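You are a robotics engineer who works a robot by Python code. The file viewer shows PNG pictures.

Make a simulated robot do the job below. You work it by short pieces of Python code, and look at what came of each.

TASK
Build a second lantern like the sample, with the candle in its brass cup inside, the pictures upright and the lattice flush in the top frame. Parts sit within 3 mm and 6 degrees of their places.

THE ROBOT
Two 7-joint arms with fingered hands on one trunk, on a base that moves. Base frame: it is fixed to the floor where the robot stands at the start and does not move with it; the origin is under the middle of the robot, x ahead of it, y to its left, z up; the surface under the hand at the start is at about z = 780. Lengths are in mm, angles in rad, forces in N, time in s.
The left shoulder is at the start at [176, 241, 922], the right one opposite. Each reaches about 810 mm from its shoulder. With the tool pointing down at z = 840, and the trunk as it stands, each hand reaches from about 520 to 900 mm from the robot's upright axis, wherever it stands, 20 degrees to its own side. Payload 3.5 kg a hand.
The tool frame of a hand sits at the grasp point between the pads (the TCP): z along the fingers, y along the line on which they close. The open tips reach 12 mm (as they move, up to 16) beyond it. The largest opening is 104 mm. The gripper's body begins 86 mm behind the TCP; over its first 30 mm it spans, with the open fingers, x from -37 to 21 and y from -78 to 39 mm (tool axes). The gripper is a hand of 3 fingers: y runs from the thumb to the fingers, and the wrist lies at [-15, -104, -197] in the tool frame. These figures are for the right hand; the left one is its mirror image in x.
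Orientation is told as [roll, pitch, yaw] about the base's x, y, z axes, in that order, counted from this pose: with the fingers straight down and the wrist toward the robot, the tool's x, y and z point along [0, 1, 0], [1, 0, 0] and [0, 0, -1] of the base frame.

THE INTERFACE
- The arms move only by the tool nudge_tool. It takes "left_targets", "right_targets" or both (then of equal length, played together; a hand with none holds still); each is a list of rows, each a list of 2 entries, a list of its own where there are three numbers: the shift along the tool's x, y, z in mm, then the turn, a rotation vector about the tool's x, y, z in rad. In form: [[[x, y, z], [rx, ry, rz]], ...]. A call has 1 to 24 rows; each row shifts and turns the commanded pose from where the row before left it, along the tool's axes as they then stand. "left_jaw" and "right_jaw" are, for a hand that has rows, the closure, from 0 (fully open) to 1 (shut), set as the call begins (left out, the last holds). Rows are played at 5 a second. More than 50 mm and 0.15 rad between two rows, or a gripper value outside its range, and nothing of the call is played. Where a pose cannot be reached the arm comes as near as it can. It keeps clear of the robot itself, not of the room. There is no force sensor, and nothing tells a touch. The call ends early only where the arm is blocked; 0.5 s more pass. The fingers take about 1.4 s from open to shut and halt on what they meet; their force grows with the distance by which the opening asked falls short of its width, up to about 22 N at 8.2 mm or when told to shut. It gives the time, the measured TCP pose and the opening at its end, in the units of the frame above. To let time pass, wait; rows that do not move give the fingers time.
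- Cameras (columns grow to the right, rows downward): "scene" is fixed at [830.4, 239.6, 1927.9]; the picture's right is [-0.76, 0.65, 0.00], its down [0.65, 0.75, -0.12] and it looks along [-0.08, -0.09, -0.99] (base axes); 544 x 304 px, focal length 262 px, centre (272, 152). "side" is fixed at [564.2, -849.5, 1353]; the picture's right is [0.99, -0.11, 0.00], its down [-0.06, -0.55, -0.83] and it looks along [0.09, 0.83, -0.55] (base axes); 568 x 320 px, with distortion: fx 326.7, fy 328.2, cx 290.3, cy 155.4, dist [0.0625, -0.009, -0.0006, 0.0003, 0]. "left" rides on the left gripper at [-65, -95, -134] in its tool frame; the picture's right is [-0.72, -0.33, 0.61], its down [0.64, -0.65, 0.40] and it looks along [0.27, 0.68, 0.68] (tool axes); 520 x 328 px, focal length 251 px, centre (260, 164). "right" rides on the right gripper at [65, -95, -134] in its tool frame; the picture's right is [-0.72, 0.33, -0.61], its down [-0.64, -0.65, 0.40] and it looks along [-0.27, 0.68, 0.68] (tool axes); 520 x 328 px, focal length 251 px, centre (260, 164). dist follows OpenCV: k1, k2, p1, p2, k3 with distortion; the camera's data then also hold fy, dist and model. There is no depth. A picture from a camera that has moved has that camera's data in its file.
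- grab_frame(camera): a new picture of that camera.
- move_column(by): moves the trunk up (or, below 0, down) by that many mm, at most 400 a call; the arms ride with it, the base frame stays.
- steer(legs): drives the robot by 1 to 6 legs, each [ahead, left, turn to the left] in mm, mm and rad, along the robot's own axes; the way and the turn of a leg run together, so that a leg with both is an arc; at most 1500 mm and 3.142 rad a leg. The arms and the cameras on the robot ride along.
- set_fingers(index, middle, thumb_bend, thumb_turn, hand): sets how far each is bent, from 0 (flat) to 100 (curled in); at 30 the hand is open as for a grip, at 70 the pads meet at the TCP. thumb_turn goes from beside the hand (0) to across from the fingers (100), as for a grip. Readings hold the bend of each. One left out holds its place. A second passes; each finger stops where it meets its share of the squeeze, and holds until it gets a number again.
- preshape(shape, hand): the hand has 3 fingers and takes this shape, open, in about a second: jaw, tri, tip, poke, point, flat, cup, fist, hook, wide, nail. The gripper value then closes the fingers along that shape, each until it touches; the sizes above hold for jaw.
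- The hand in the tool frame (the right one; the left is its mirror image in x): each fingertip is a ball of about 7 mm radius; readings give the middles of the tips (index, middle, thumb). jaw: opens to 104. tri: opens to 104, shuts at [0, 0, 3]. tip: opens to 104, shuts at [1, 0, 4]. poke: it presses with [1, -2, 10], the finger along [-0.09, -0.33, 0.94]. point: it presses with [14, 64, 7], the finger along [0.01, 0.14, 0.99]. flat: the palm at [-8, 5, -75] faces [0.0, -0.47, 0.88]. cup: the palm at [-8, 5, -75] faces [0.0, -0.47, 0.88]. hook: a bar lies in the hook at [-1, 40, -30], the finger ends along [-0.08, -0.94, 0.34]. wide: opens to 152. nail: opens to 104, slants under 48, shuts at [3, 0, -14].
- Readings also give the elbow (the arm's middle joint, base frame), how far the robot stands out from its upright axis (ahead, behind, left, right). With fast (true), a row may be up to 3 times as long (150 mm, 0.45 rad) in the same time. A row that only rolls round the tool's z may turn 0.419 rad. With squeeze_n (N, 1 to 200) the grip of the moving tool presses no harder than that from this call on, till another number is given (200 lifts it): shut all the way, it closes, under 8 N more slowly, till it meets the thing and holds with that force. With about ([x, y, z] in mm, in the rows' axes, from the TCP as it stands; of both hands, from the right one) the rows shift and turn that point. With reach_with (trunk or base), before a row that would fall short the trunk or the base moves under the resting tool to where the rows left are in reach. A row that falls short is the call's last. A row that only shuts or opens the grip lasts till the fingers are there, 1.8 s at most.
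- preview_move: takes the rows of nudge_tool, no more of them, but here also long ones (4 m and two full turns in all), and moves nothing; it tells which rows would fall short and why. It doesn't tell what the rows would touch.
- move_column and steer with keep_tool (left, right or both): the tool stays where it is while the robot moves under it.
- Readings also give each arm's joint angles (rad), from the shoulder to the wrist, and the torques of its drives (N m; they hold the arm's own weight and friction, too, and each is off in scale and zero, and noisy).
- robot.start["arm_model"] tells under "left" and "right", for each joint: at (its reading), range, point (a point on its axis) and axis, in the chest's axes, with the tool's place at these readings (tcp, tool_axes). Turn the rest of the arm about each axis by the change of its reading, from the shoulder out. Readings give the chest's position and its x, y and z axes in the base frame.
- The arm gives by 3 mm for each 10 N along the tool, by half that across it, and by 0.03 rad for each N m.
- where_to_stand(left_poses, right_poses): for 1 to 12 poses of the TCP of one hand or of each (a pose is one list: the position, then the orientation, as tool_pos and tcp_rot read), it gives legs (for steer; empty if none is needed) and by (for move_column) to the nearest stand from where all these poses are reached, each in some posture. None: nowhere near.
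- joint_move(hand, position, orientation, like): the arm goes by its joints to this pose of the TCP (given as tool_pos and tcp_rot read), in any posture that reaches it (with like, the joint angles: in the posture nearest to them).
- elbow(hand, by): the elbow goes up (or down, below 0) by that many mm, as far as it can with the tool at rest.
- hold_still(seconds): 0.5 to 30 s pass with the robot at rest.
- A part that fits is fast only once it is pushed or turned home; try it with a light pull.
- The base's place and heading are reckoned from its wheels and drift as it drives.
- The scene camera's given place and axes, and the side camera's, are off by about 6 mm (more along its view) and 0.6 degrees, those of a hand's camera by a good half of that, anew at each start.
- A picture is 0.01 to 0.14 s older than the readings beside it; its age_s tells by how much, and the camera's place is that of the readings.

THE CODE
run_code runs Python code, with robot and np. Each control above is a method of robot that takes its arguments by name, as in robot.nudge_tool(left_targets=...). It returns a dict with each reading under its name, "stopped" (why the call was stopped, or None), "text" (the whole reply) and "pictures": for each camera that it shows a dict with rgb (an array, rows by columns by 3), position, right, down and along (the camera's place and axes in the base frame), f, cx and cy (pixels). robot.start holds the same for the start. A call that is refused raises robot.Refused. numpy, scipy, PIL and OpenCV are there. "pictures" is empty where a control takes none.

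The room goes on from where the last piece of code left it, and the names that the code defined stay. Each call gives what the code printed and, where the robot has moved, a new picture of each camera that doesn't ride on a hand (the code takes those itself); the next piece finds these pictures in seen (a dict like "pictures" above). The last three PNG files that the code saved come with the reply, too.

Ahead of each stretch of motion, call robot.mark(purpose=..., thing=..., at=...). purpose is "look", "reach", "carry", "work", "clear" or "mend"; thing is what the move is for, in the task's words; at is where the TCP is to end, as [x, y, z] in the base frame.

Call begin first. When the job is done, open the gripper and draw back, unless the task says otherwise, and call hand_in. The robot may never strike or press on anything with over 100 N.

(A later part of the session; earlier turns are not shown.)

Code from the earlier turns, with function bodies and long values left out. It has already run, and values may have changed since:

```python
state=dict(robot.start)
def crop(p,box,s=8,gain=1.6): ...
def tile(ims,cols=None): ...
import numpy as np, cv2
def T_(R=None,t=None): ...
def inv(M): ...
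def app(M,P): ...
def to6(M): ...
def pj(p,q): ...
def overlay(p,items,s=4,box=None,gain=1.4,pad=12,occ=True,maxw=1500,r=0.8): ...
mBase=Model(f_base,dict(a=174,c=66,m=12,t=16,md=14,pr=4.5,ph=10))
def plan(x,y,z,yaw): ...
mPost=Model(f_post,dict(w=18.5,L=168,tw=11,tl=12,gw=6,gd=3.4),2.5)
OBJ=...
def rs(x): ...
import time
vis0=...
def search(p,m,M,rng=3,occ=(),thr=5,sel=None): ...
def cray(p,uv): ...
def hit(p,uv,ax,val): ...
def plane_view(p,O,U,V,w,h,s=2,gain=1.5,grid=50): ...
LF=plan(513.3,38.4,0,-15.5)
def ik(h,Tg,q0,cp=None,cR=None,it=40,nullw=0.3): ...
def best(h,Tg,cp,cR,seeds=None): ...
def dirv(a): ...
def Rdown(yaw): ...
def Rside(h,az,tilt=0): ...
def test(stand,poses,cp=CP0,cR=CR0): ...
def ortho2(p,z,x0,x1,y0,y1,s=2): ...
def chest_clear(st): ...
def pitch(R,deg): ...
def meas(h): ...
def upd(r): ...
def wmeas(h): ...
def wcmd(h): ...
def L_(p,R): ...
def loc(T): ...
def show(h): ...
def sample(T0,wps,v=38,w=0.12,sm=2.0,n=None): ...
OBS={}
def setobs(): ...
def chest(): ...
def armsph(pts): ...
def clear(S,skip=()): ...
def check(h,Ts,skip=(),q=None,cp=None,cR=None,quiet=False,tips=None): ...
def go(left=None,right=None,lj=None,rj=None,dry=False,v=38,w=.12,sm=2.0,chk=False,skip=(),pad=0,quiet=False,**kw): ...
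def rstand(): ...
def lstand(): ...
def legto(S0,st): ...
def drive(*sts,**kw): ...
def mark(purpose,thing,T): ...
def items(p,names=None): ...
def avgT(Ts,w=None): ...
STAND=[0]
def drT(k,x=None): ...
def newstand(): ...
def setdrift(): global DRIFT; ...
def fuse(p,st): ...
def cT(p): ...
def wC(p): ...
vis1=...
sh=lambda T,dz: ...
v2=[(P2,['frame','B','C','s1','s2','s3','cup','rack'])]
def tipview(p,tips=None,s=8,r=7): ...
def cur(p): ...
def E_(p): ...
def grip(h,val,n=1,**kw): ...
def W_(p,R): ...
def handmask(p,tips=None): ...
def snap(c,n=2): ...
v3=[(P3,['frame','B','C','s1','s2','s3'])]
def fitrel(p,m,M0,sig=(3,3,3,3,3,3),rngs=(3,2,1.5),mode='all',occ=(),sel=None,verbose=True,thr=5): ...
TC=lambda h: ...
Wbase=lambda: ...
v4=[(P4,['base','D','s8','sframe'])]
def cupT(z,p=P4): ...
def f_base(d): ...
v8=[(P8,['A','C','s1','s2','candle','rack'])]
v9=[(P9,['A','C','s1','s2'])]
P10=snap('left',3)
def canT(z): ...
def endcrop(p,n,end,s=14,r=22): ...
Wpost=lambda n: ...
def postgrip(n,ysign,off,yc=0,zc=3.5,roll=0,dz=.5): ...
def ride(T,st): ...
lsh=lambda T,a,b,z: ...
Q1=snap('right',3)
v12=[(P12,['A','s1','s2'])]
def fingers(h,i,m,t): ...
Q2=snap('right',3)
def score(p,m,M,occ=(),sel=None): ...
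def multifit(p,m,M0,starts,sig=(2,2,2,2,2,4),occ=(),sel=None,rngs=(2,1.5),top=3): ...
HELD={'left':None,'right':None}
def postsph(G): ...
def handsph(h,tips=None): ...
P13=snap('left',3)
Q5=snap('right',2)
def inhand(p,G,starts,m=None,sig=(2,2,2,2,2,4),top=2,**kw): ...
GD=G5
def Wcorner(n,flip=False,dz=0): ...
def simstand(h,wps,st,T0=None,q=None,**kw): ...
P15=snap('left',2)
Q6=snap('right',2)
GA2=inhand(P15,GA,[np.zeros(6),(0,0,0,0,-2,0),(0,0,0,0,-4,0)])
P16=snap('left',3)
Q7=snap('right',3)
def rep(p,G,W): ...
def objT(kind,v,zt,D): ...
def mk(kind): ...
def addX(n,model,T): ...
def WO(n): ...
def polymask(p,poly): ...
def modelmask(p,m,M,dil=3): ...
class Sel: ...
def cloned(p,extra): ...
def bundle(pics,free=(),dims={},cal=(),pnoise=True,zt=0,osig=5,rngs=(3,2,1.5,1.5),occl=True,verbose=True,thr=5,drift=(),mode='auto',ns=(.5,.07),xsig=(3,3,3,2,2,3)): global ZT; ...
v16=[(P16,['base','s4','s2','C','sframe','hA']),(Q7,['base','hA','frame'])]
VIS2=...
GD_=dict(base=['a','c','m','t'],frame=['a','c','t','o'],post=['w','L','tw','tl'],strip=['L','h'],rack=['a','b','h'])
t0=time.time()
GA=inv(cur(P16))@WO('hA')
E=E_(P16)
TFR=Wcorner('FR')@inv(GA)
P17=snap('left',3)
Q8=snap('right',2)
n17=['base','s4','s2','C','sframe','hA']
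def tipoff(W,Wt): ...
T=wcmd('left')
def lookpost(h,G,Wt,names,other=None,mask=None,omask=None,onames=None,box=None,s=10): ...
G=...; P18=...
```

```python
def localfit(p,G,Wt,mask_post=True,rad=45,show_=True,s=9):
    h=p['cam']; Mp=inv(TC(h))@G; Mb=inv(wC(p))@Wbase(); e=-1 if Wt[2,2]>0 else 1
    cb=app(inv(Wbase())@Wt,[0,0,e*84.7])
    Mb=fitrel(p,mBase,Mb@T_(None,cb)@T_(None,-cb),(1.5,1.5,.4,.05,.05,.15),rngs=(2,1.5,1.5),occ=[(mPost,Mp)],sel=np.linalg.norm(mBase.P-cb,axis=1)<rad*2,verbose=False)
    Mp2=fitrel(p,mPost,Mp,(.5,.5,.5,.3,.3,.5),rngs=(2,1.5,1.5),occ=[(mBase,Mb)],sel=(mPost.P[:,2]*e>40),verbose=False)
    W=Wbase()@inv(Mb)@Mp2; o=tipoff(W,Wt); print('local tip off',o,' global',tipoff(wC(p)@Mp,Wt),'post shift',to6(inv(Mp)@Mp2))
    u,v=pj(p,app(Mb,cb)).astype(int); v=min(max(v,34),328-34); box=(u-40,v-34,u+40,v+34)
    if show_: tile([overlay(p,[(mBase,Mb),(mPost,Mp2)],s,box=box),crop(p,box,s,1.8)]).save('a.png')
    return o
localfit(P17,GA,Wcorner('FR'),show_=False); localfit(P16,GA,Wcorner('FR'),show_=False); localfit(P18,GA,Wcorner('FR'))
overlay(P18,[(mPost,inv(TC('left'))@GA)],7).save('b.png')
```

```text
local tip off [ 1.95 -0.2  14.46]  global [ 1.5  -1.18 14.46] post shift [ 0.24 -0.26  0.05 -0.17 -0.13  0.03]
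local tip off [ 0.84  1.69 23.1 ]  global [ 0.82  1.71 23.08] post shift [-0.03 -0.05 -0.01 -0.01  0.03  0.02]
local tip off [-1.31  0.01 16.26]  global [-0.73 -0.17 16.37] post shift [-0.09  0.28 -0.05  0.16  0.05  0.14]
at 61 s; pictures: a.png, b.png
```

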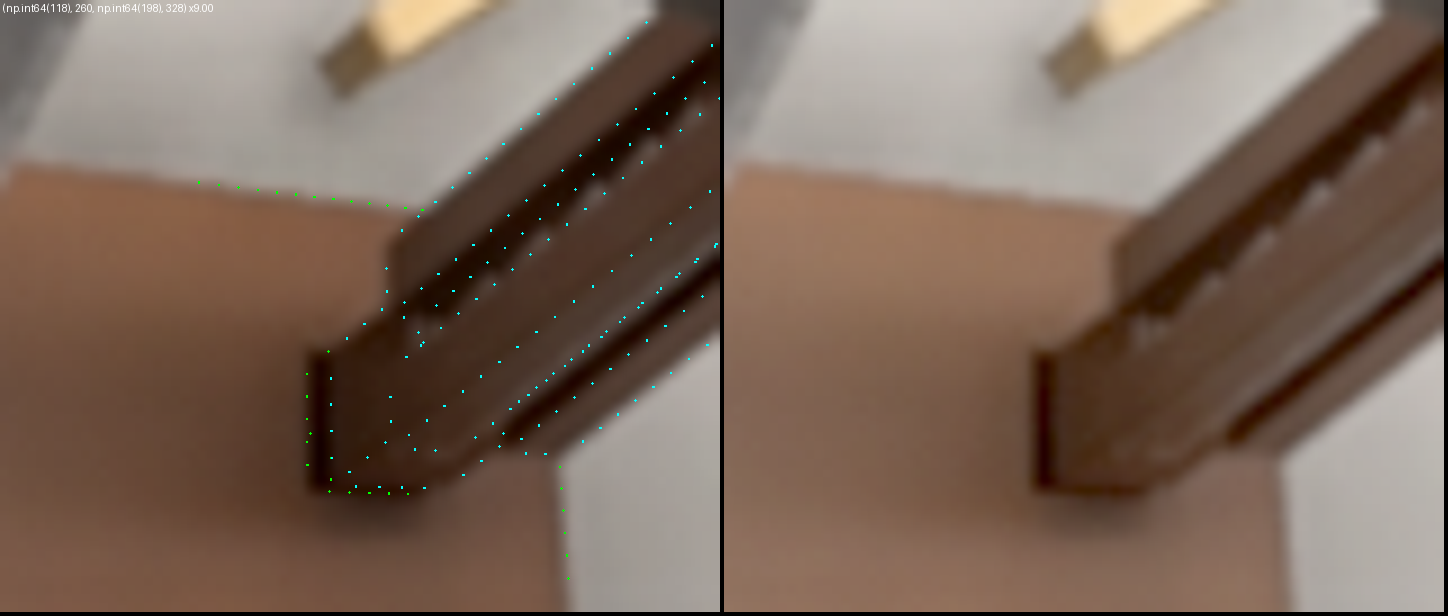

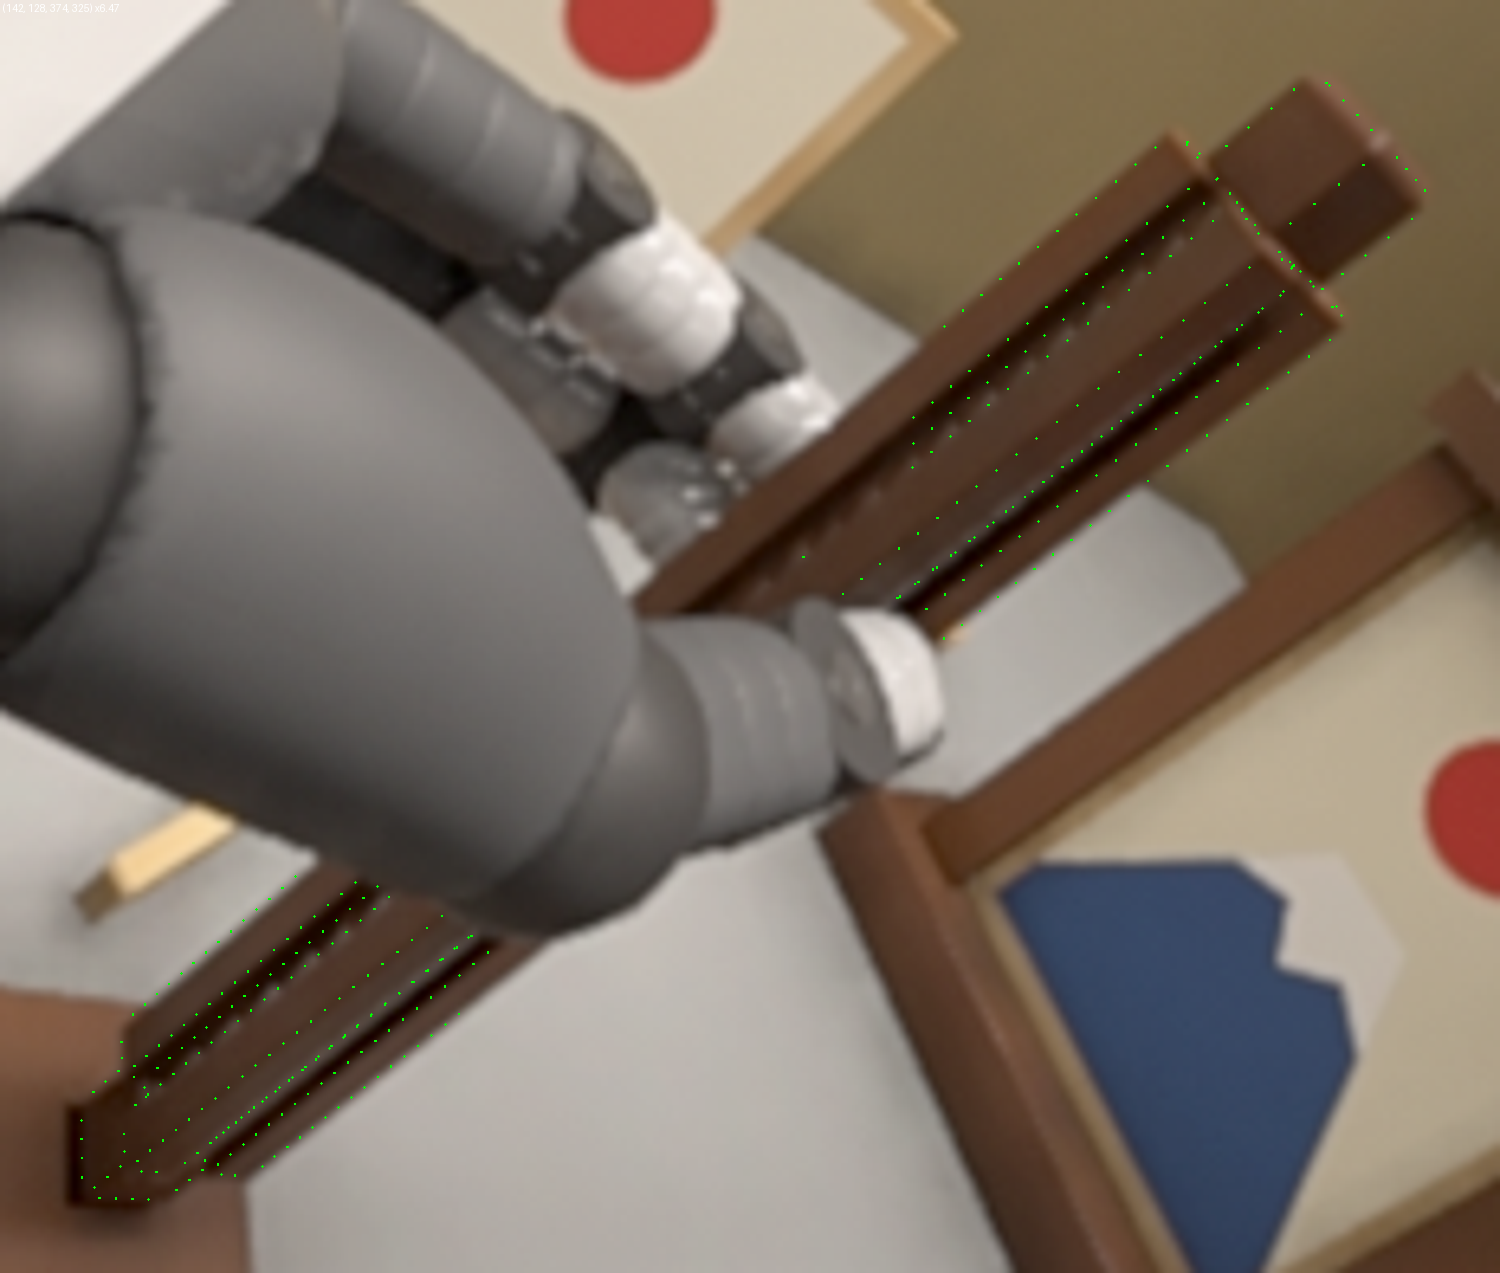

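```python
mark('carry','post',TFR)
T=wcmd('left'); go(left=[(lsh(T,.95,.5,-.7),1.2),(lsh(T,.95,.5,-6),2)],sm=.5); print(state['left_joint torques'])
P19,G=lookpost('left',GA,Wcorner('FR'),['base','s4','s2','C'],None,P16['mask']); localfit(P19,GA,Wcorner('FR'))
```

```text
left at [ 64.6  -60.89 922.1 ] rpy [-89.61   0.06   2.19] err(tool) [ 2.51 -1.39  0.85 -0.02 -0.05  0.14] open 11.0 q [ 1.53  0.55 -0.92  1.74  0.9  -0.44  1.83] elb [-207.  337.  807.]
[12.57, -0.03, 5.49, 2.01, -0.08, 1.03, -0.12]
fit 32:0.11 41:0.39 184:0.19 136:0.16 322:0.23
h [-0.1  -0.27 -0.6  -0.15  0.54  0.29]±[0.39 0.28 0.25]; ('n', 0) [-0.02 -0.34  0.36 -0.01  0.06  0.05]
tip off (a,b,z) [-0.11 -0.14  8.85] rot [-0.81 -0.31  0.44]
slip [ 0.83 -0.21 -0.34 -0.35 -0.54  0.08]
local tip off [-0.44  0.46  9.66]  global [-0.13  0.7   9.64] post shift [-0.13  0.16  0.04  0.11  0.09  0.1 ]
at 62 s; pictures: scene, side, a.png
```

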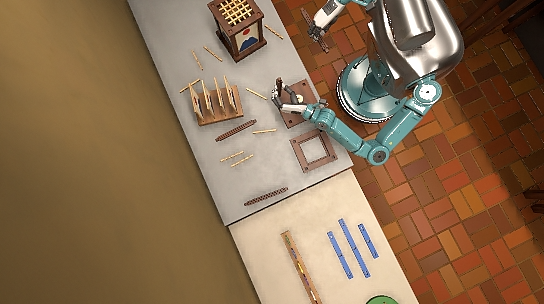

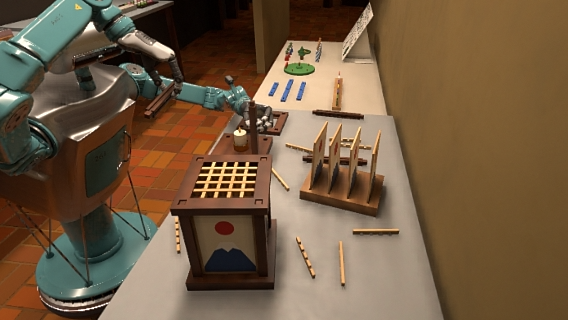

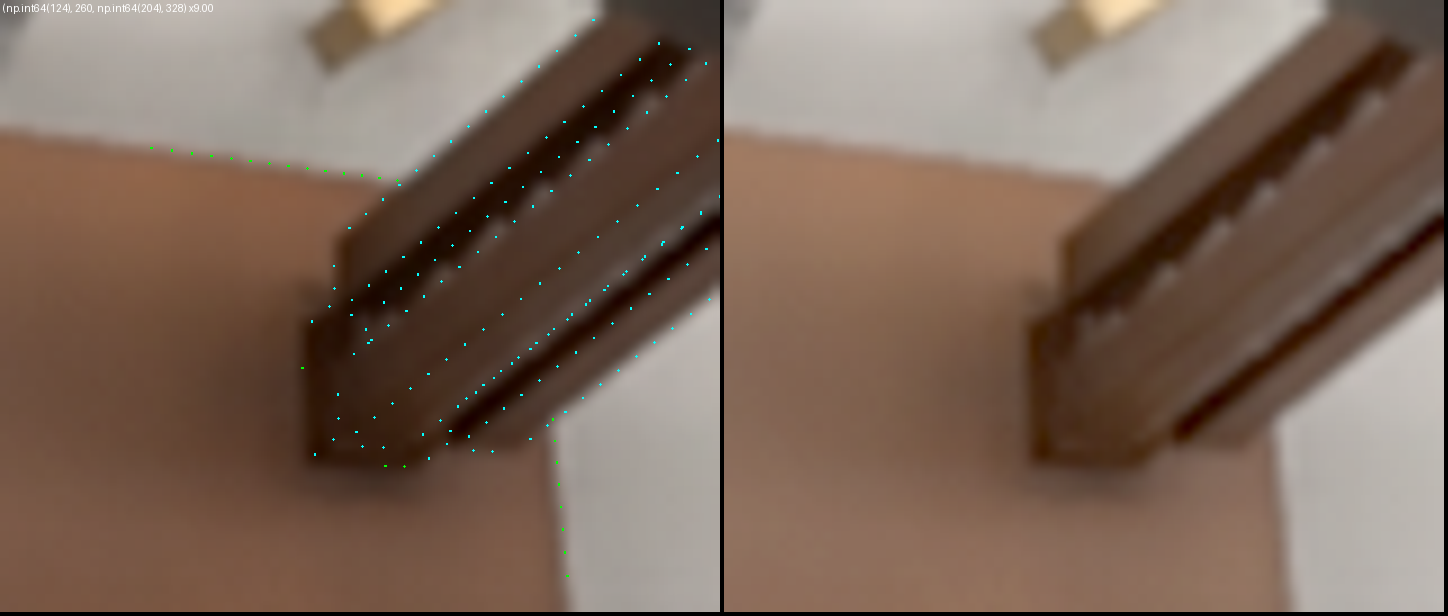

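```python
mark('work','post',TFR)
T=wcmd('left'); go(left=[sh(T,-17)],v=4,sm=1); print(state['left_joint torques'])
P20,G=lookpost('left',GA,Wcorner('FR'),['base','s4','s2','C'],None,P16['mask'])
go(left=[sh(T,-6.5)],v=4,sm=1); print(state['left_joint torques'])
P21,G=lookpost('left',G,Wcorner('FR'),['base','s4','s2','C'],None,P16['mask'])
tile([crop(p,(125,260,205,328),6,1.8) for p in(P19,P20,P21)]).save('a.png')
```

```text
left at [ 65.42 -60.86 914.4 ] rpy [-89.95  -0.52   2.13] err(tool) [-6.8  -0.6   0.78  0.04 -0.39  0.71] open 11.2 q [ 1.5   0.54 -0.92  1.74  0.88 -0.41  1.82] elb [-208.  335.  797.]
[7.26, 0.82, 0.8, 0.43, -0.13, -1.13, -0.46]
fit 27:0.10 24:0.24 187:0.20 156:0.19 355:0.31
h [0.13 0.34 0.11 0.35 0.08 0.15]±[0.38 0.27 0.24]; ('n', 0) [-0.31  0.24  0.3  -0.04  0.   -0.02]
tip off (a,b,z) [-0.11 -0.08  0.23] rot [-0.66 -0.46  0.21]
slip [-0.61 -0.23 -0.33 -0.17 -0.07 -0.32]
left at [ 65.75 -61.29 917.9 ] rpy [-89.55   0.     2.19] err(tool) [ 0.2  -0.26  1.27 -0.02  0.01  0.19] open 11.0 q [ 1.53  0.55 -0.93  1.74  0.88 -0.42  1.84] elb [-207.  340.  807.]
[13.26, -0.55, 5.45, 1.98, 0.04, 0.89, -0.11]
fit 28:0.07 27:0.34 186:0.21 150:0.21 309:0.20
h [-0.19 -0.4  -0.61 -0.28  0.26  0.09]±[0.38 0.27 0.24]; ('n', 0) [-0.11 -0.32  0.33 -0.01  0.04  0.02]
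tip off (a,b,z) [-0.24  0.01  3.17] rot [-0.52 -0.21  0.39]
slip [ 0.7  -0.15 -0.01 -0.13 -0.26  0.25]
at 65 s; pictures: scene, side, a.png
```

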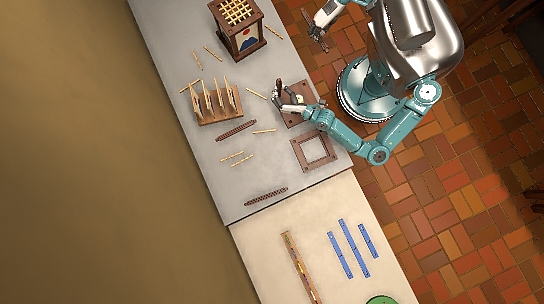

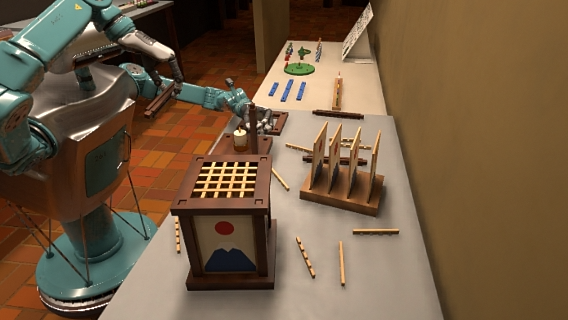

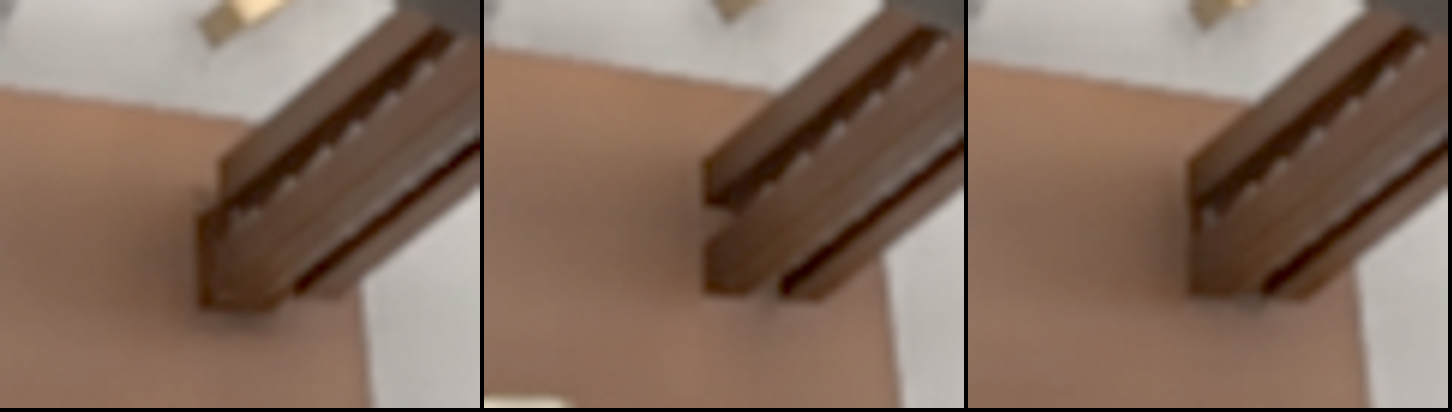

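```python
go(left=[sh(T,-10.8)],v=3,sm=1,quiet=True)
mark('clear','post',wcmd('left')@T_(None,[0,0,-50]))
grip('left',0.66); HELD['left']=None
addX('FR','post',Wcorner('FR')); OBS['FR']=(Wcorner('FR'),[9,9,98]); OBJ.pop('hA',None)
P22=snap('left',2); P22['mask']|=P16['mask']; bundle([(P22,['base','s4','s2','C','FR'])],free=['FR'],xsig=(.5,.5,.5,1,1,2))
print(to6(inv(Wcorner('FR'))@WO('FR')))
TCp=postgrip('C',1,25,yc=-.5,zc=3.4,dz=0.2); Gn=inv(TCp)@Wpost('C'); TFL=Wcorner('FL')@inv(Gn); print(loc(TCp)[:3],loc(TFL)[:3])
for st in[(-465,-20,-20),(-460,0,-15),(-450,0,-10)]: test(st,[('C','left',loc(sh(TCp,60))[:3,3],loc(TCp)[:3,:3])])
T0=wcmd('left'); Tr=T0@T_(None,[0,0,-45])
for st in[(-460,0,-15)]:
    Tw=ride(sh(TCp,45),st); print(loc(Tw)[:3,3])
    qq=check('left',sample(T0,[Tr,lsh(Tr,40,60,0),sh(Tw,20),Tw]))[0]
for st in[(-560,0,0),(-620,0,0),(-620,-60,0),(-660,-30,0),(-640,60,-10)]:
    D=LF@plan(st[0],st[1],0,st[2])@inv(LF@plan(-460,0,0,-15)); T1=D@lsh(TCp,0,20,90); print(st,loc(T1)[:3,3]); HELD['left']=postsph(Gn)
    simstand('left',[lsh(TFL,30,30,50),sh(TFL,22)],st,T1,qq); HELD['left']=None
```

```text
left at [ 65.17 -60.   913.1 ] rpy [-89.55   0.06   2.13] err(tool) [ 0.71 -0.79 -0.04  0.04  0.01  0.14] open 34.2 q [ 1.52  0.55 -0.93  1.74  0.88 -0.41  1.84] elb [-209.  340.  803.]
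tips [ -5.6  25.1   3.9  11.   24.4   4.1   0.  -26.8   3.3] bend [56.0, 56.0, 57.0, 100.0]
fit 28:0.09 15:0.35 187:0.17 162:0.21 342:0.22
FR [ 0.24  0.49  0.26 -0.17  0.22 -0.56]±[0.3  0.23 0.22]
[ 0.24  0.49  0.26 -0.17  0.22 -0.56]
[[  1.     0.04   0.   321.06]
 [  0.04  -1.     0.    -3.69]
 [  0.     0.    -1.   793.24]] [[  0.     0.     1.    60.97]
 [ -0.    -1.     0.    63.02]
 [  1.     0.     0.   913.52]]
stand (-465, -20, -20)
  C          left  err     0 marg 0.48 j6 [ 2.21  0.58 -1.43  0.68  2.04 -1.52 -1.03] elb [ 77. 190. 977.]
stand (-460, 0, -15)
  C          left  err     0 marg 0.32 j4 [ 2.22  0.28 -1.41  0.36  2.03 -1.55 -1.12] elb [ 68. 165. 985.]
stand (-450, 0, -10)
  C          left  err    10 marg 0.20 j4 [ 2.19  0.09 -1.12  0.24  1.76 -1.59 -1.14] elb [ 57. 158. 985.]
[121.04 152.59 838.24]
left 22 rows ikerr 6 margin (np.float64(0.1), 4, 15) q [ 2.15  0.3  -1.16  0.41  1.8  -1.58 -1.1 ] elb [-163.  262.  969.] {('table', 'arm'): (29, 0, 2), ('candle', 'hand'): (30, 0, 1), ('FR', 'hand'): (9, 0, 16)}
(-560, 0, 0) [190.23 217.9  883.24]
left 17 rows ikerr 0 margin (np.float64(0.09), 4, 16) q [ 1.77  0.81 -1.17  2.42  0.24 -0.96 -0.34] elb [-163.  435.  874.] {('base', 'hand'): (6, 16, 21), ('table', 'arm'): (43, 16, 0), ('table', 'hand'): (29, 16, 21)}
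(-620, 0, 0) [130.23 217.9  883.24]
left 17 rows ikerr 0 margin (np.float64(0.3), 4, 0) q [ 1.74  0.76 -1.13  2.19  0.29 -0.79 -0.45] elb [-214.  422.  865.] {('base', 'hand'): (6, 16, 21), ('table', 'hand'): (29, 16, 21)}
(-620, -60, 0) [130.23 157.9  883.24]
left 17 rows ikerr 0 margin (np.float64(0.29), 4, 0) q [ 1.65  0.95 -1.02  2.22  0.43 -0.64 -0.56] elb [-257.  404.  863.] {('base', 'hand'): (6, 16, 21), ('table', 'hand'): (29, 16, 21)}
(-660, -30, 0) [ 90.23 187.9  883.24]
left 17 rows ikerr 0 margin (np.float64(0.24), 4, 0) q [ 1.69  0.78 -1.05  2.05  0.43 -0.63 -0.62] elb [-262.  399.  858.] {('base', 'hand'): (6, 16, 21), ('table', 'hand'): (29, 16, 21)}
(-640, 60, -10) [136.67 144.32 883.24]
left 17 rows ikerr 0 margin (np.float64(0.28), 4, 16) q [ 1.78  0.87 -1.17  2.23  0.22 -0.89 -0.34] elb [-182.  434.  879.] {('base', 'hand'): (6, 16, 21), ('table', 'hand'): (29, 16, 21)}
at 67 s; pictures: scene, side
```

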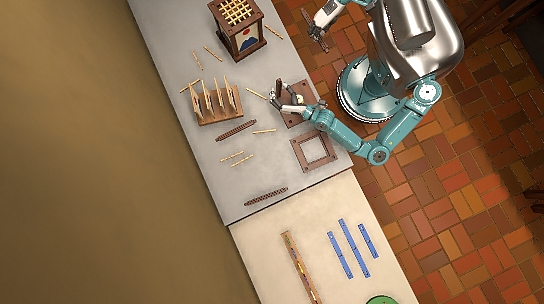

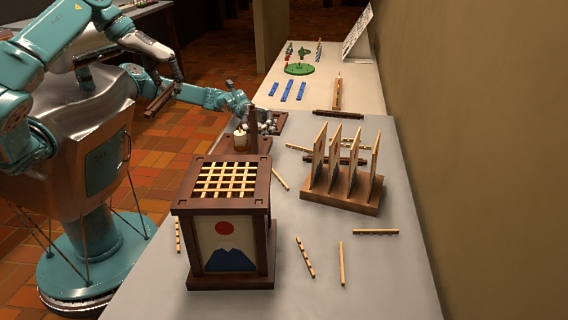

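```python
S3=(-458,-10,-20); Tw=ride(sh(TCp,45),S3)
mark('reach','post',TCp)
wl=[(Tr,25),lsh(Tr,40,60,10),sh(Tw,20),Tw]
go(left=wl,chk=True)
drive(S3); newstand()
P23=snap('left',3); Q9=snap('right',2); Q9['mask']|=modelmask(Q9,mPost,inv(TC('right'))@GD,5)
bundle([(P23,['C','s4','rack']),(Q9,['base','s4','rack','FR'])],drift=[STAND[0]],rngs=(6,4,3),mode='sil',pnoise=False)
bundle([(P23,['C','s4','rack']),(Q9,['base','s4','rack','FR'])],drift=[STAND[0]],rngs=(2,1.5),verbose=2)
show('left')
tile([overlay(P23,items(P23,['C','s4','rack','p1','p2']),2,box=(0,0,520,328)),overlay(Q9,items(Q9,['base','s4','rack','FR'])+[(mPost,inv(TC('right'))@GD)],2,box=(0,0,520,328))],1).save('a.png')
```

```text
left 22 rows ikerr 0 margin (np.float64(0.39), 6, 18) q [ 2.08  0.59 -1.12  0.76  1.8  -1.57 -0.96] elb [-189.  345.  947.] {('table', 'arm'): (28, 0, 2), ('candle', 'hand'): (28, 0, 1), ('FR', 'hand'): (9, 0, 16)}
arm-arm 154.0
left at [ 97.63 226.58 837.5 ] rpy [  0.11   0.06 -70.06] err(tool) [-0.69  0.43  0.74  0.06  0.11  0.15] open 34.3 q [ 2.04  0.57 -1.02  0.77  1.71 -1.61 -0.95] elb [-186.  341.  939.]
stand [-462.02  -16.83  -20.1 ] t 74.3
fit 134:0.17 106:0.72 76:0.21 46:0.15 132:0.58 114:0.63 69:0.27
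('dr', 4) [-0.91  6.48  0.72]
fit 344:0.14 167:0.20 134:0.08 70:0.12 189:0.16 202:0.08 87:0.21
('dr', 4) [-1.03  6.23  0.89]; ('n', 0) [-0.42 -0.49  0.21  0.02  0.01 -0.02]; ('n', 1) [-0.62 -0.16 -0.11  0.1   0.06 -0.07]
left at [320.82  -5.78 836.3 ] rpy [  0.06   0.17 -88.12] err(tool) [0. 0. 0. 0. 0. 0.] open 34.3 q [ 2.04  0.57 -1.02  0.77  1.71 -1.61 -0.95] elb [ 85. 195. 937.]
at 74 s; pictures: scene, side, a.png
```

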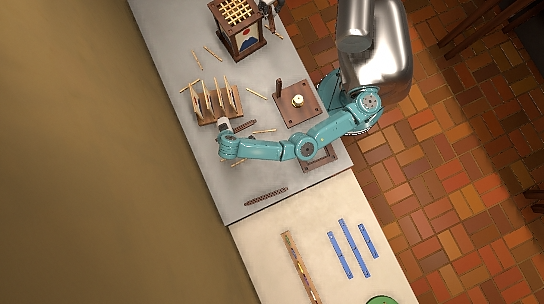

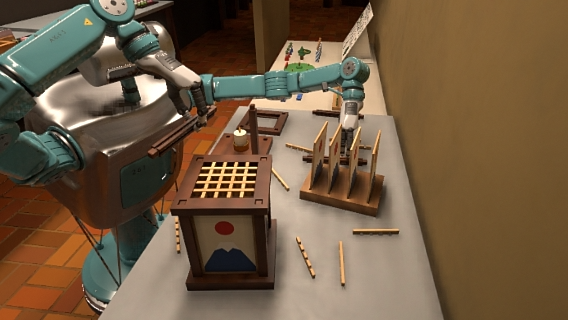

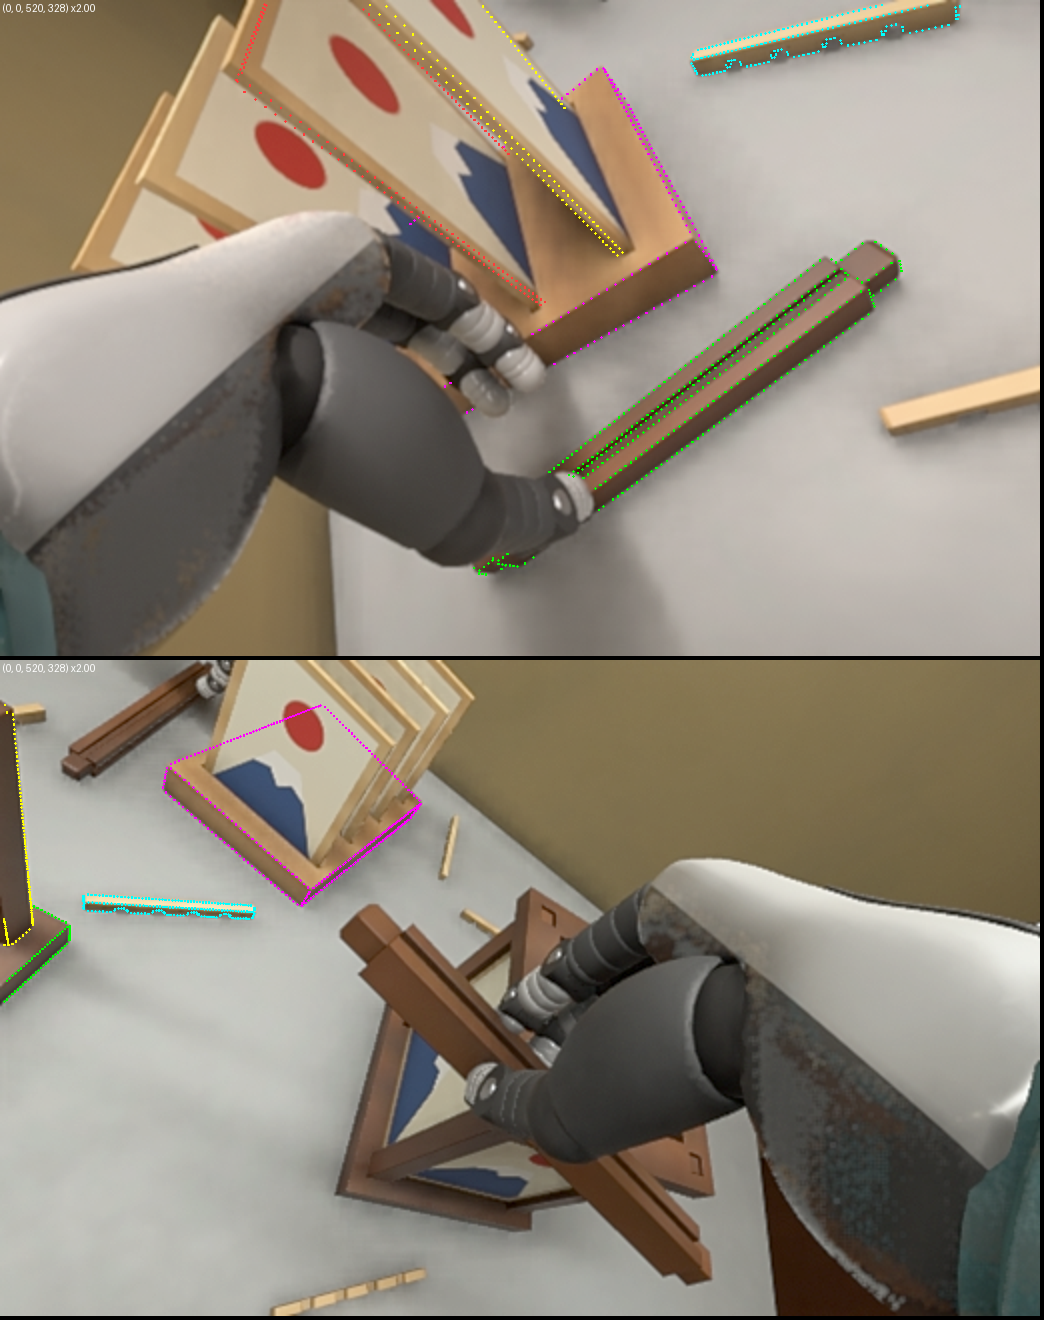

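```python
TCp=postgrip('C',1,25,yc=-1,zc=3.4,dz=0.2)
go(left=[E_(P23)@TCp],v=16,quiet=True)
grip('left',1)
P24=snap('left',3); bundle([(P24,['s4','rack'])],verbose=2,ns=(.3,.06))
GC=inhand(P24,inv(cur(P24))@Wpost('C'),[(0,y,0,r,0,0) for y in(-2,0,2) for r in(-5,0,5)],sig=(1,2,1,1.5,1.5,4)); print(GC[:3])
HELD['left']=postsph(GC); TFL=Wcorner('FL')@inv(GC)
mark('carry','post',TFL)
T0=wcmd('left'); go(left=[(sh(T0,30),20),lsh(T0,-20,25,90)],chk=True,quiet=True)
drive((-615,0,-4)); newstand()
P25=snap('left',2); Q10=snap('right',2); Q10['mask']|=modelmask(Q10,mPost,inv(TC('right'))@GD,5)
GC=inhand(P25,GC,[np.zeros(6),(0,0,0,0,2,0),(0,0,0,0,-2,0),(0,0,0,0,0,2),(0,0,0,0,0,-2)],sig=(1,1,1,1.5,1.5,3)); HELD['left']=postsph(GC)
P25['mask']|=modelmask(P25,mPost,inv(TC('left'))@GC,5)
pp=[(P25,['base','s3','frame','FR']),(Q10,['base','s3','rack','FR'])]
bundle(pp,drift=[STAND[0]],rngs=(6,4,3),mode='sil',pnoise=False); bundle(pp,drift=[STAND[0]],rngs=(2,1.5),verbose=2)
tile([overlay(p,items(p,n),2,box=(0,0,520,328)) for p,n in pp],1).save('a.png')
TFL=Wcorner('FL')@inv(GC); wl=[lsh(TFL,25,35,45),(sh(TFL,22),20)]
go(left=wl,dry=True)
```

```text
left at [319.31  -4.87 793.4 ] rpy [  0.06   0.17 -88.12] err(tool) [-0.71  1.29 -0.53  0.17  0.05  0.23] open 11.3 q [ 1.93  0.62 -1.    0.88  1.7  -1.54 -0.94] elb [ 83. 210. 910.]
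tips [ -6.2   9.8   5.   11.4  11.3   3.8  -0.8 -16.8   2.5] bend [67.0, 67.0, 63.0, 100.0]
fit 7:0.38 126:0.09
('n', 0) [-0.21  0.32  0.1  -0.02 -0.03 -0.01]
218.6 [ 0.52 -2.45  0.12 -0.86 -0.7   0.7 ]
218.5 [ 0.52 -2.45  0.13 -0.83 -0.69  0.69]
[[  0.01  -0.01   1.   -23.69]
 [ -0.02   1.     0.01  -3.46]
 [ -1.    -0.02   0.01   3.68]]
left 5 rows ikerr 0 margin (np.float64(0.34), 6, 4) q [ 2.11  0.68 -1.05  0.9   1.79 -1.67 -0.86] elb [ 80. 225. 957.] {('table', 'hand'): (2, 0, 29), ('p2', 'hand'): (28, 0, 9), ('rack', 'hand'): (27, 0, 11)}
arm-arm 315.0
stand [-620.38   -0.91   -3.55] t 80.7
31.2 [ 0.68 -0.02 -0.5   0.51 -0.82 -0.36]
30.3 [ 0.25 -0.18  0.12  0.15  0.27 -0.48]
fit 216:0.54 95:0.88 338:0.32 50:0.31 300:0.18 114:0.73 30:0.04 98:0.22
('dr', 5) [0.45 2.54 0.61]
fit 355:0.17 148:0.14 751:0.22 168:0.28 476:0.09 188:0.14 56:0.08 239:0.15
('dr', 5) [0.37 2.34 0.61]; ('n', 0) [ 0.54  0.58  0.86  0.01  0.01 -0.04]; ('n', 1) [-0.06  0.16 -0.15  0.02  0.03 -0.02]
left 18 rows ikerr 0 margin (np.float64(0.22), 4, 17) q [ 1.59  0.83 -0.99  2.29  0.25 -0.86 -0.5 ] elb [-200.  416.  842.] {('base', 'hand'): (6, 17, 21), ('table', 'arm'): (47, 17, 0), ('table', 'hand'): (29, 17, 21)}
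arm-arm 138.0
every row is in reach
at 81 s; pictures: scene, side, a.png
```

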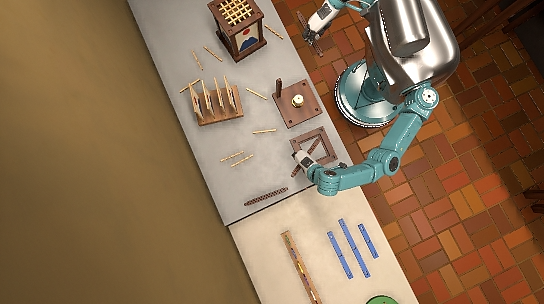

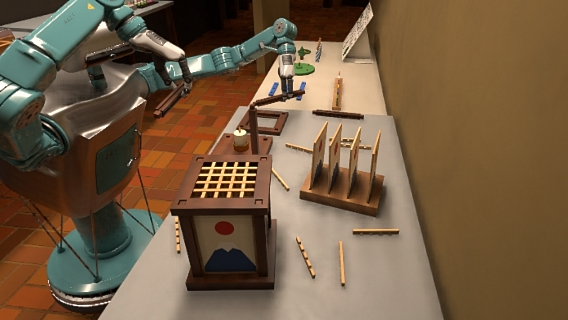

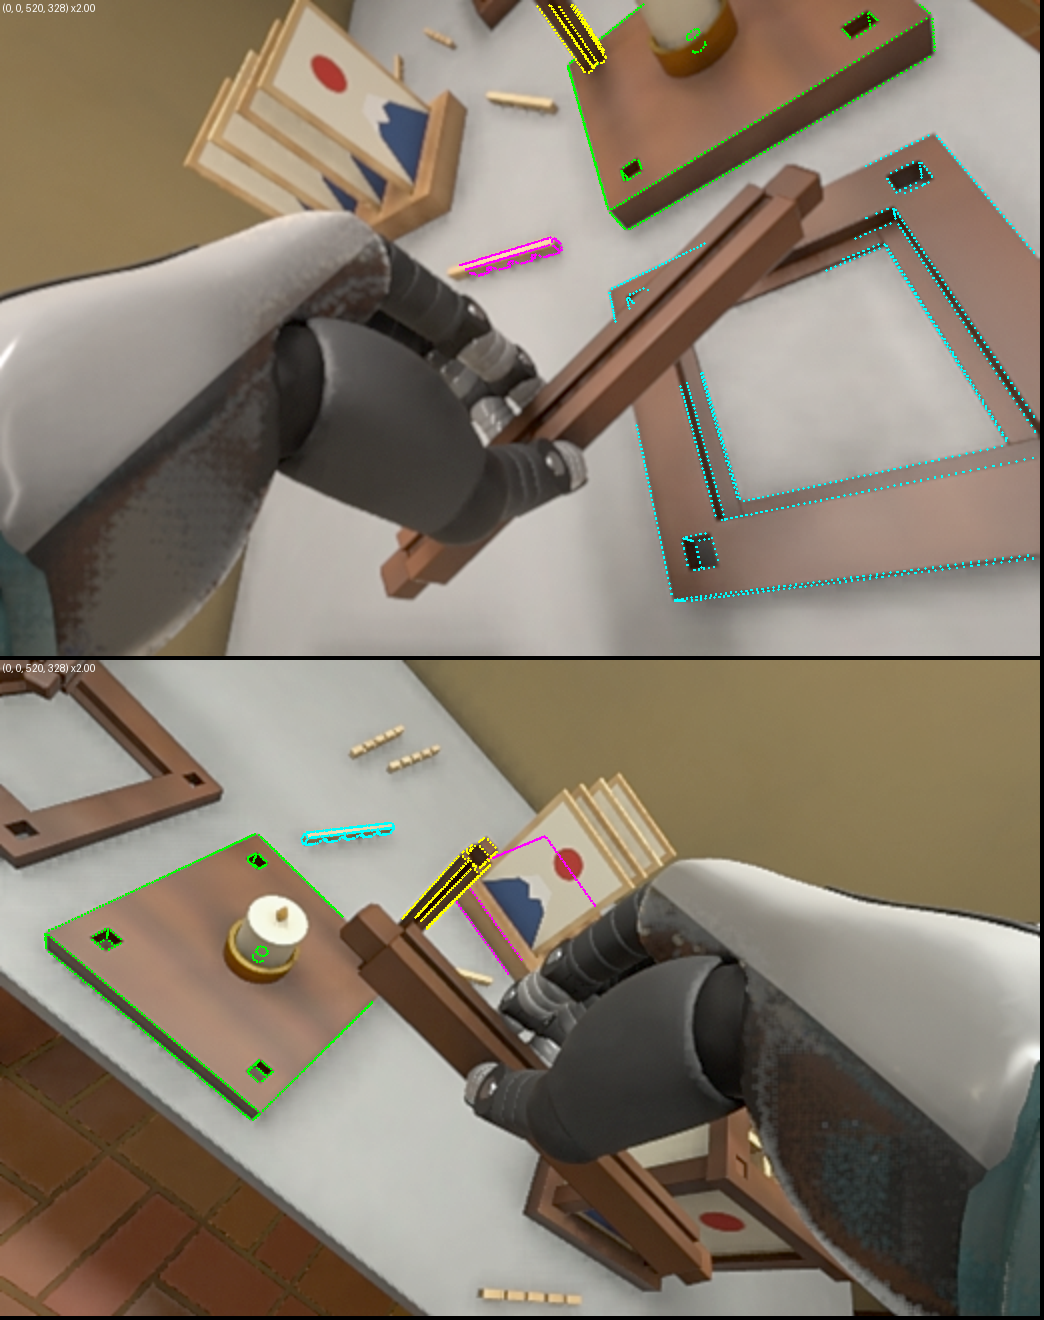

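```python
P25['mask']=handmask(P25)
GC2=inhand(P25,GC,[(0,y,0,rx,ry,rz) for y in(0,) for rx in(0,) for ry in(4,8,12,16,20,24) for rz in(-6,-3,0,3)],top=3); print(GC2[:3]); print(state['left_fingertips'],state['left_bend'])
overlay(P25,[(mPost,inv(TC('left'))@GC2)],5).save('a.png')
```

```text
70.6 [-0.48  0.17 -0.93  0.48  5.03 -7.24]
31.0 [ 0.28  0.68  0.87  2.91  3.91 -2.7 ]
30.3 [-0.76  0.39 -1.49 -3.85  4.49  0.28]
[[ -0.06   0.12   0.99 -23.47]
 [  0.     0.99  -0.12  -0.31]
 [ -1.    -0.01  -0.06   3.88]]
[[-5.3, 10.9, 5.1], [10.7, 8.5, 3.2], [-2.8, -16.1, 3.2]] [66.0, 69.0, 63.0, 100.0]
at 81 s; pictures: a.png
```

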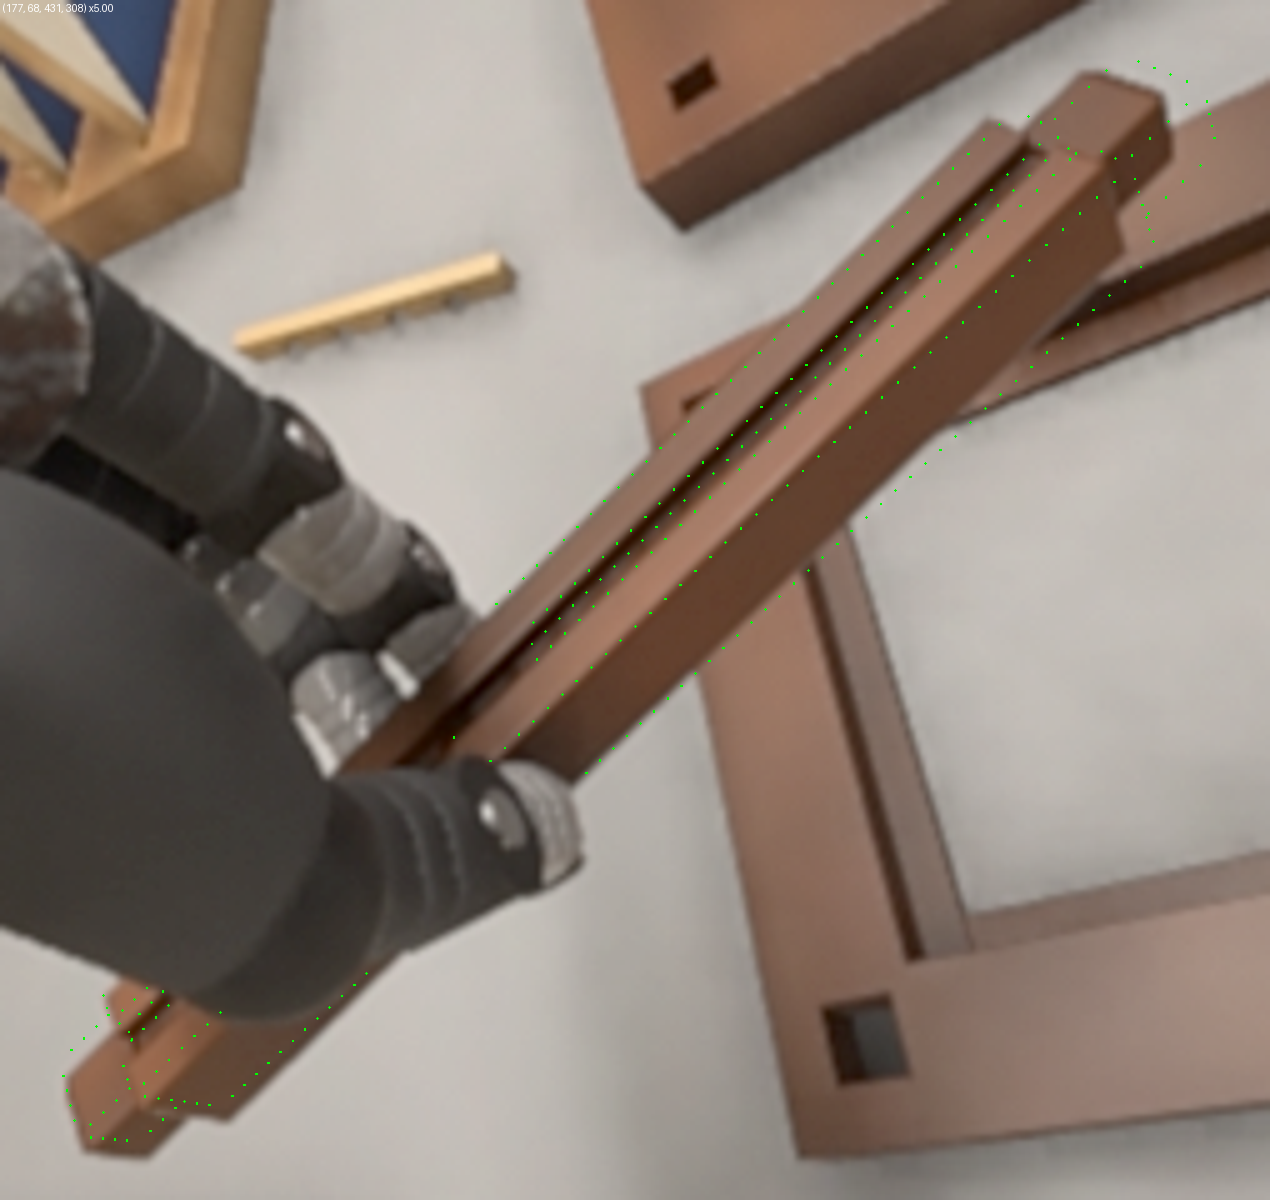

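```python
GC2=inhand(P25,GC,[(0,y,0,0,ry,rz) for y in(-1,1) for ry in(2,5,8,11) for rz in(-7,-9,-11,-13)],top=3); print(GC2[:3])
overlay(P25,[(mPost,inv(TC('left'))@GC2)],5).save('a.png')
```

```text
250.9 [ -0.77   0.54   0.61   0.49   6.95 -10.39]
250.5 [ -0.75   0.52   0.59   0.48   6.94 -10.38]
250.0 [ -0.59   0.55   0.65   0.47   6.77 -10.25]
[[ -0.09   0.18   0.98 -23.57]
 [  0.01   0.98  -0.18   1.32]
 [ -1.    -0.01  -0.09   6.21]]
at 81 s; pictures: a.png
```

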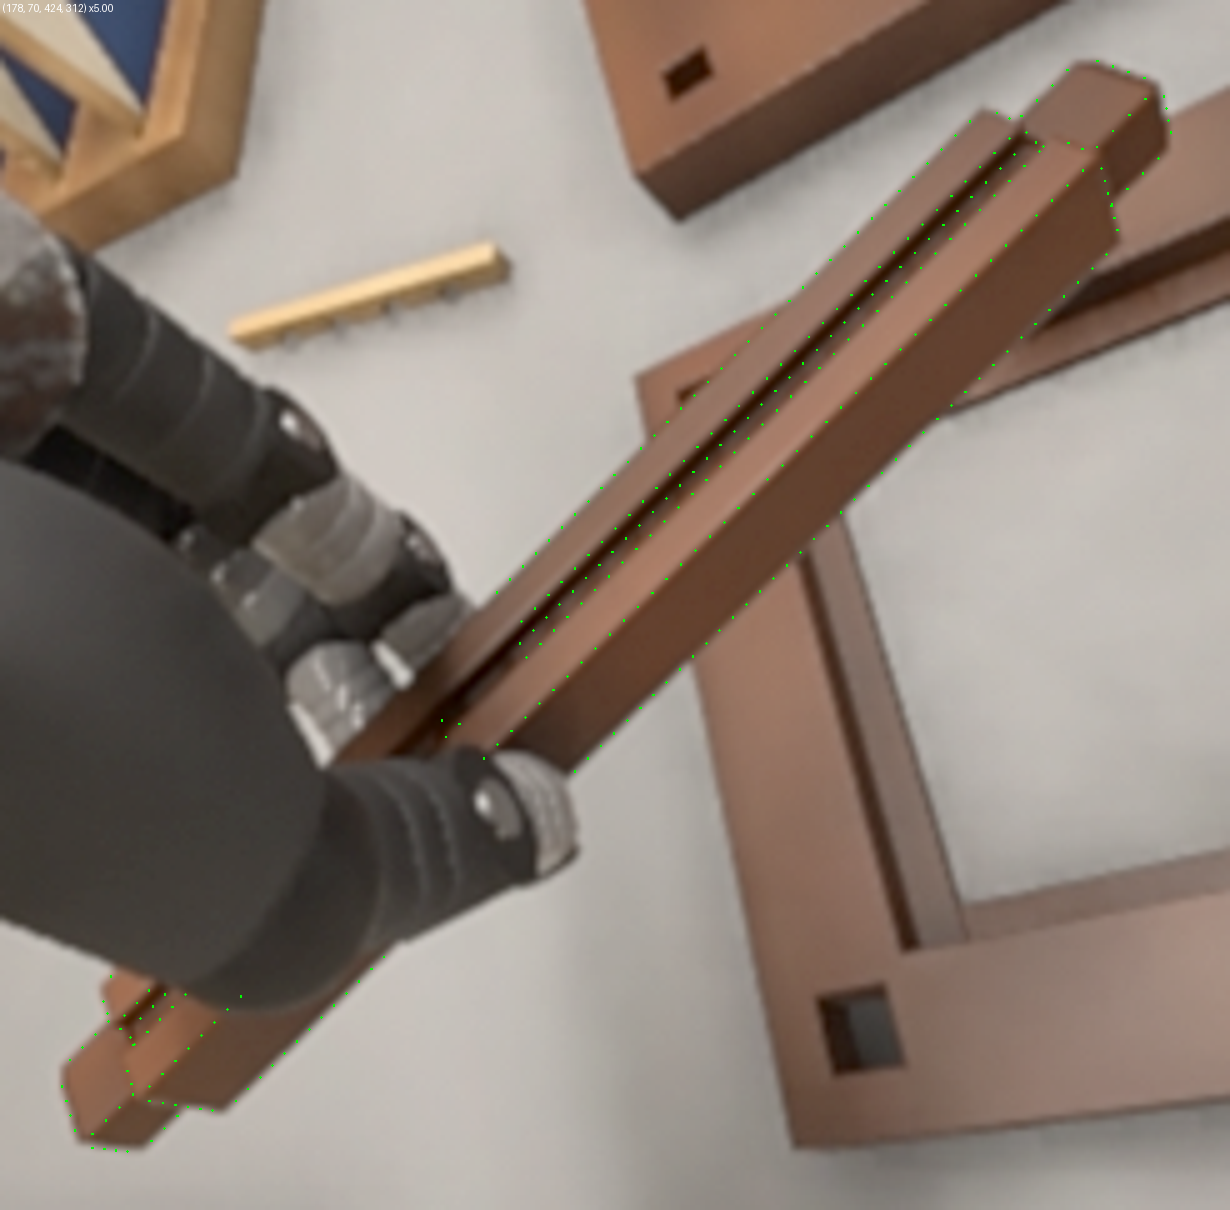

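```python
GC=GC2; HELD['left']=postsph(GC); TFL=Wcorner('FL')@inv(GC); wl=[lsh(TFL,25,35,50),(sh(TFL,27),20)]
go(left=wl,chk=True)
P26=snap('left',3); P26['mask']|=P24['mask']|handmask(P25)
GC3=inhand(P26,GC,[(0,0,0,0,ry,rz) for ry in(-6,-3,0,3) for rz in(-4,-2,0,2,4)],top=2); print(GC3[:3]); print(state['left_fingertips'])
Q11=snap('right',2); Q11['mask']|=modelmask(Q11,mPost,inv(TC('right'))@GD,5)
addX('h','post',cur(P26)@GC3)
tile([overlay(P26,items(P26,['base','FR','h','s3','rack']),2.5,box=(0,0,520,328)),overlay(Q11,items(Q11,['base','h','FR']),4)],1).save('a.png')
```

```text
left 17 rows ikerr 0 margin (np.float64(0.27), 4, 16) q [ 1.82  0.82 -1.06  2.25  0.61 -0.99 -0.67] elb [-187.  414.  890.] {('base', 'hand'): (11, 16, 21)}
arm-arm 129.0
left at [ 62.28  59.67 937.4 ] rpy [ 84.17  10.43 -90.11] err(tool) [-1.67  1.22  1.84  0.14 -0.43  0.16] open 8.4 q [ 1.75  0.78 -0.98  2.23  0.62 -1.03 -0.73] elb [-185.  405.  873.]
134.3 [ 3.45  0.58  0.44  1.01 -4.34  4.26]
134.2 [ 3.35  0.59  0.44  1.07 -4.23  4.18]
[[ -0.02   0.1    0.99 -20.55]
 [  0.02   0.99  -0.1    0.03]
 [ -1.     0.02  -0.02   4.85]]
[[-0.7, 9.5, 3.3], [11.3, 9.9, 3.5], [1.4, -16.5, 2.6]]
at 85 s; pictures: scene, side, a.png
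```

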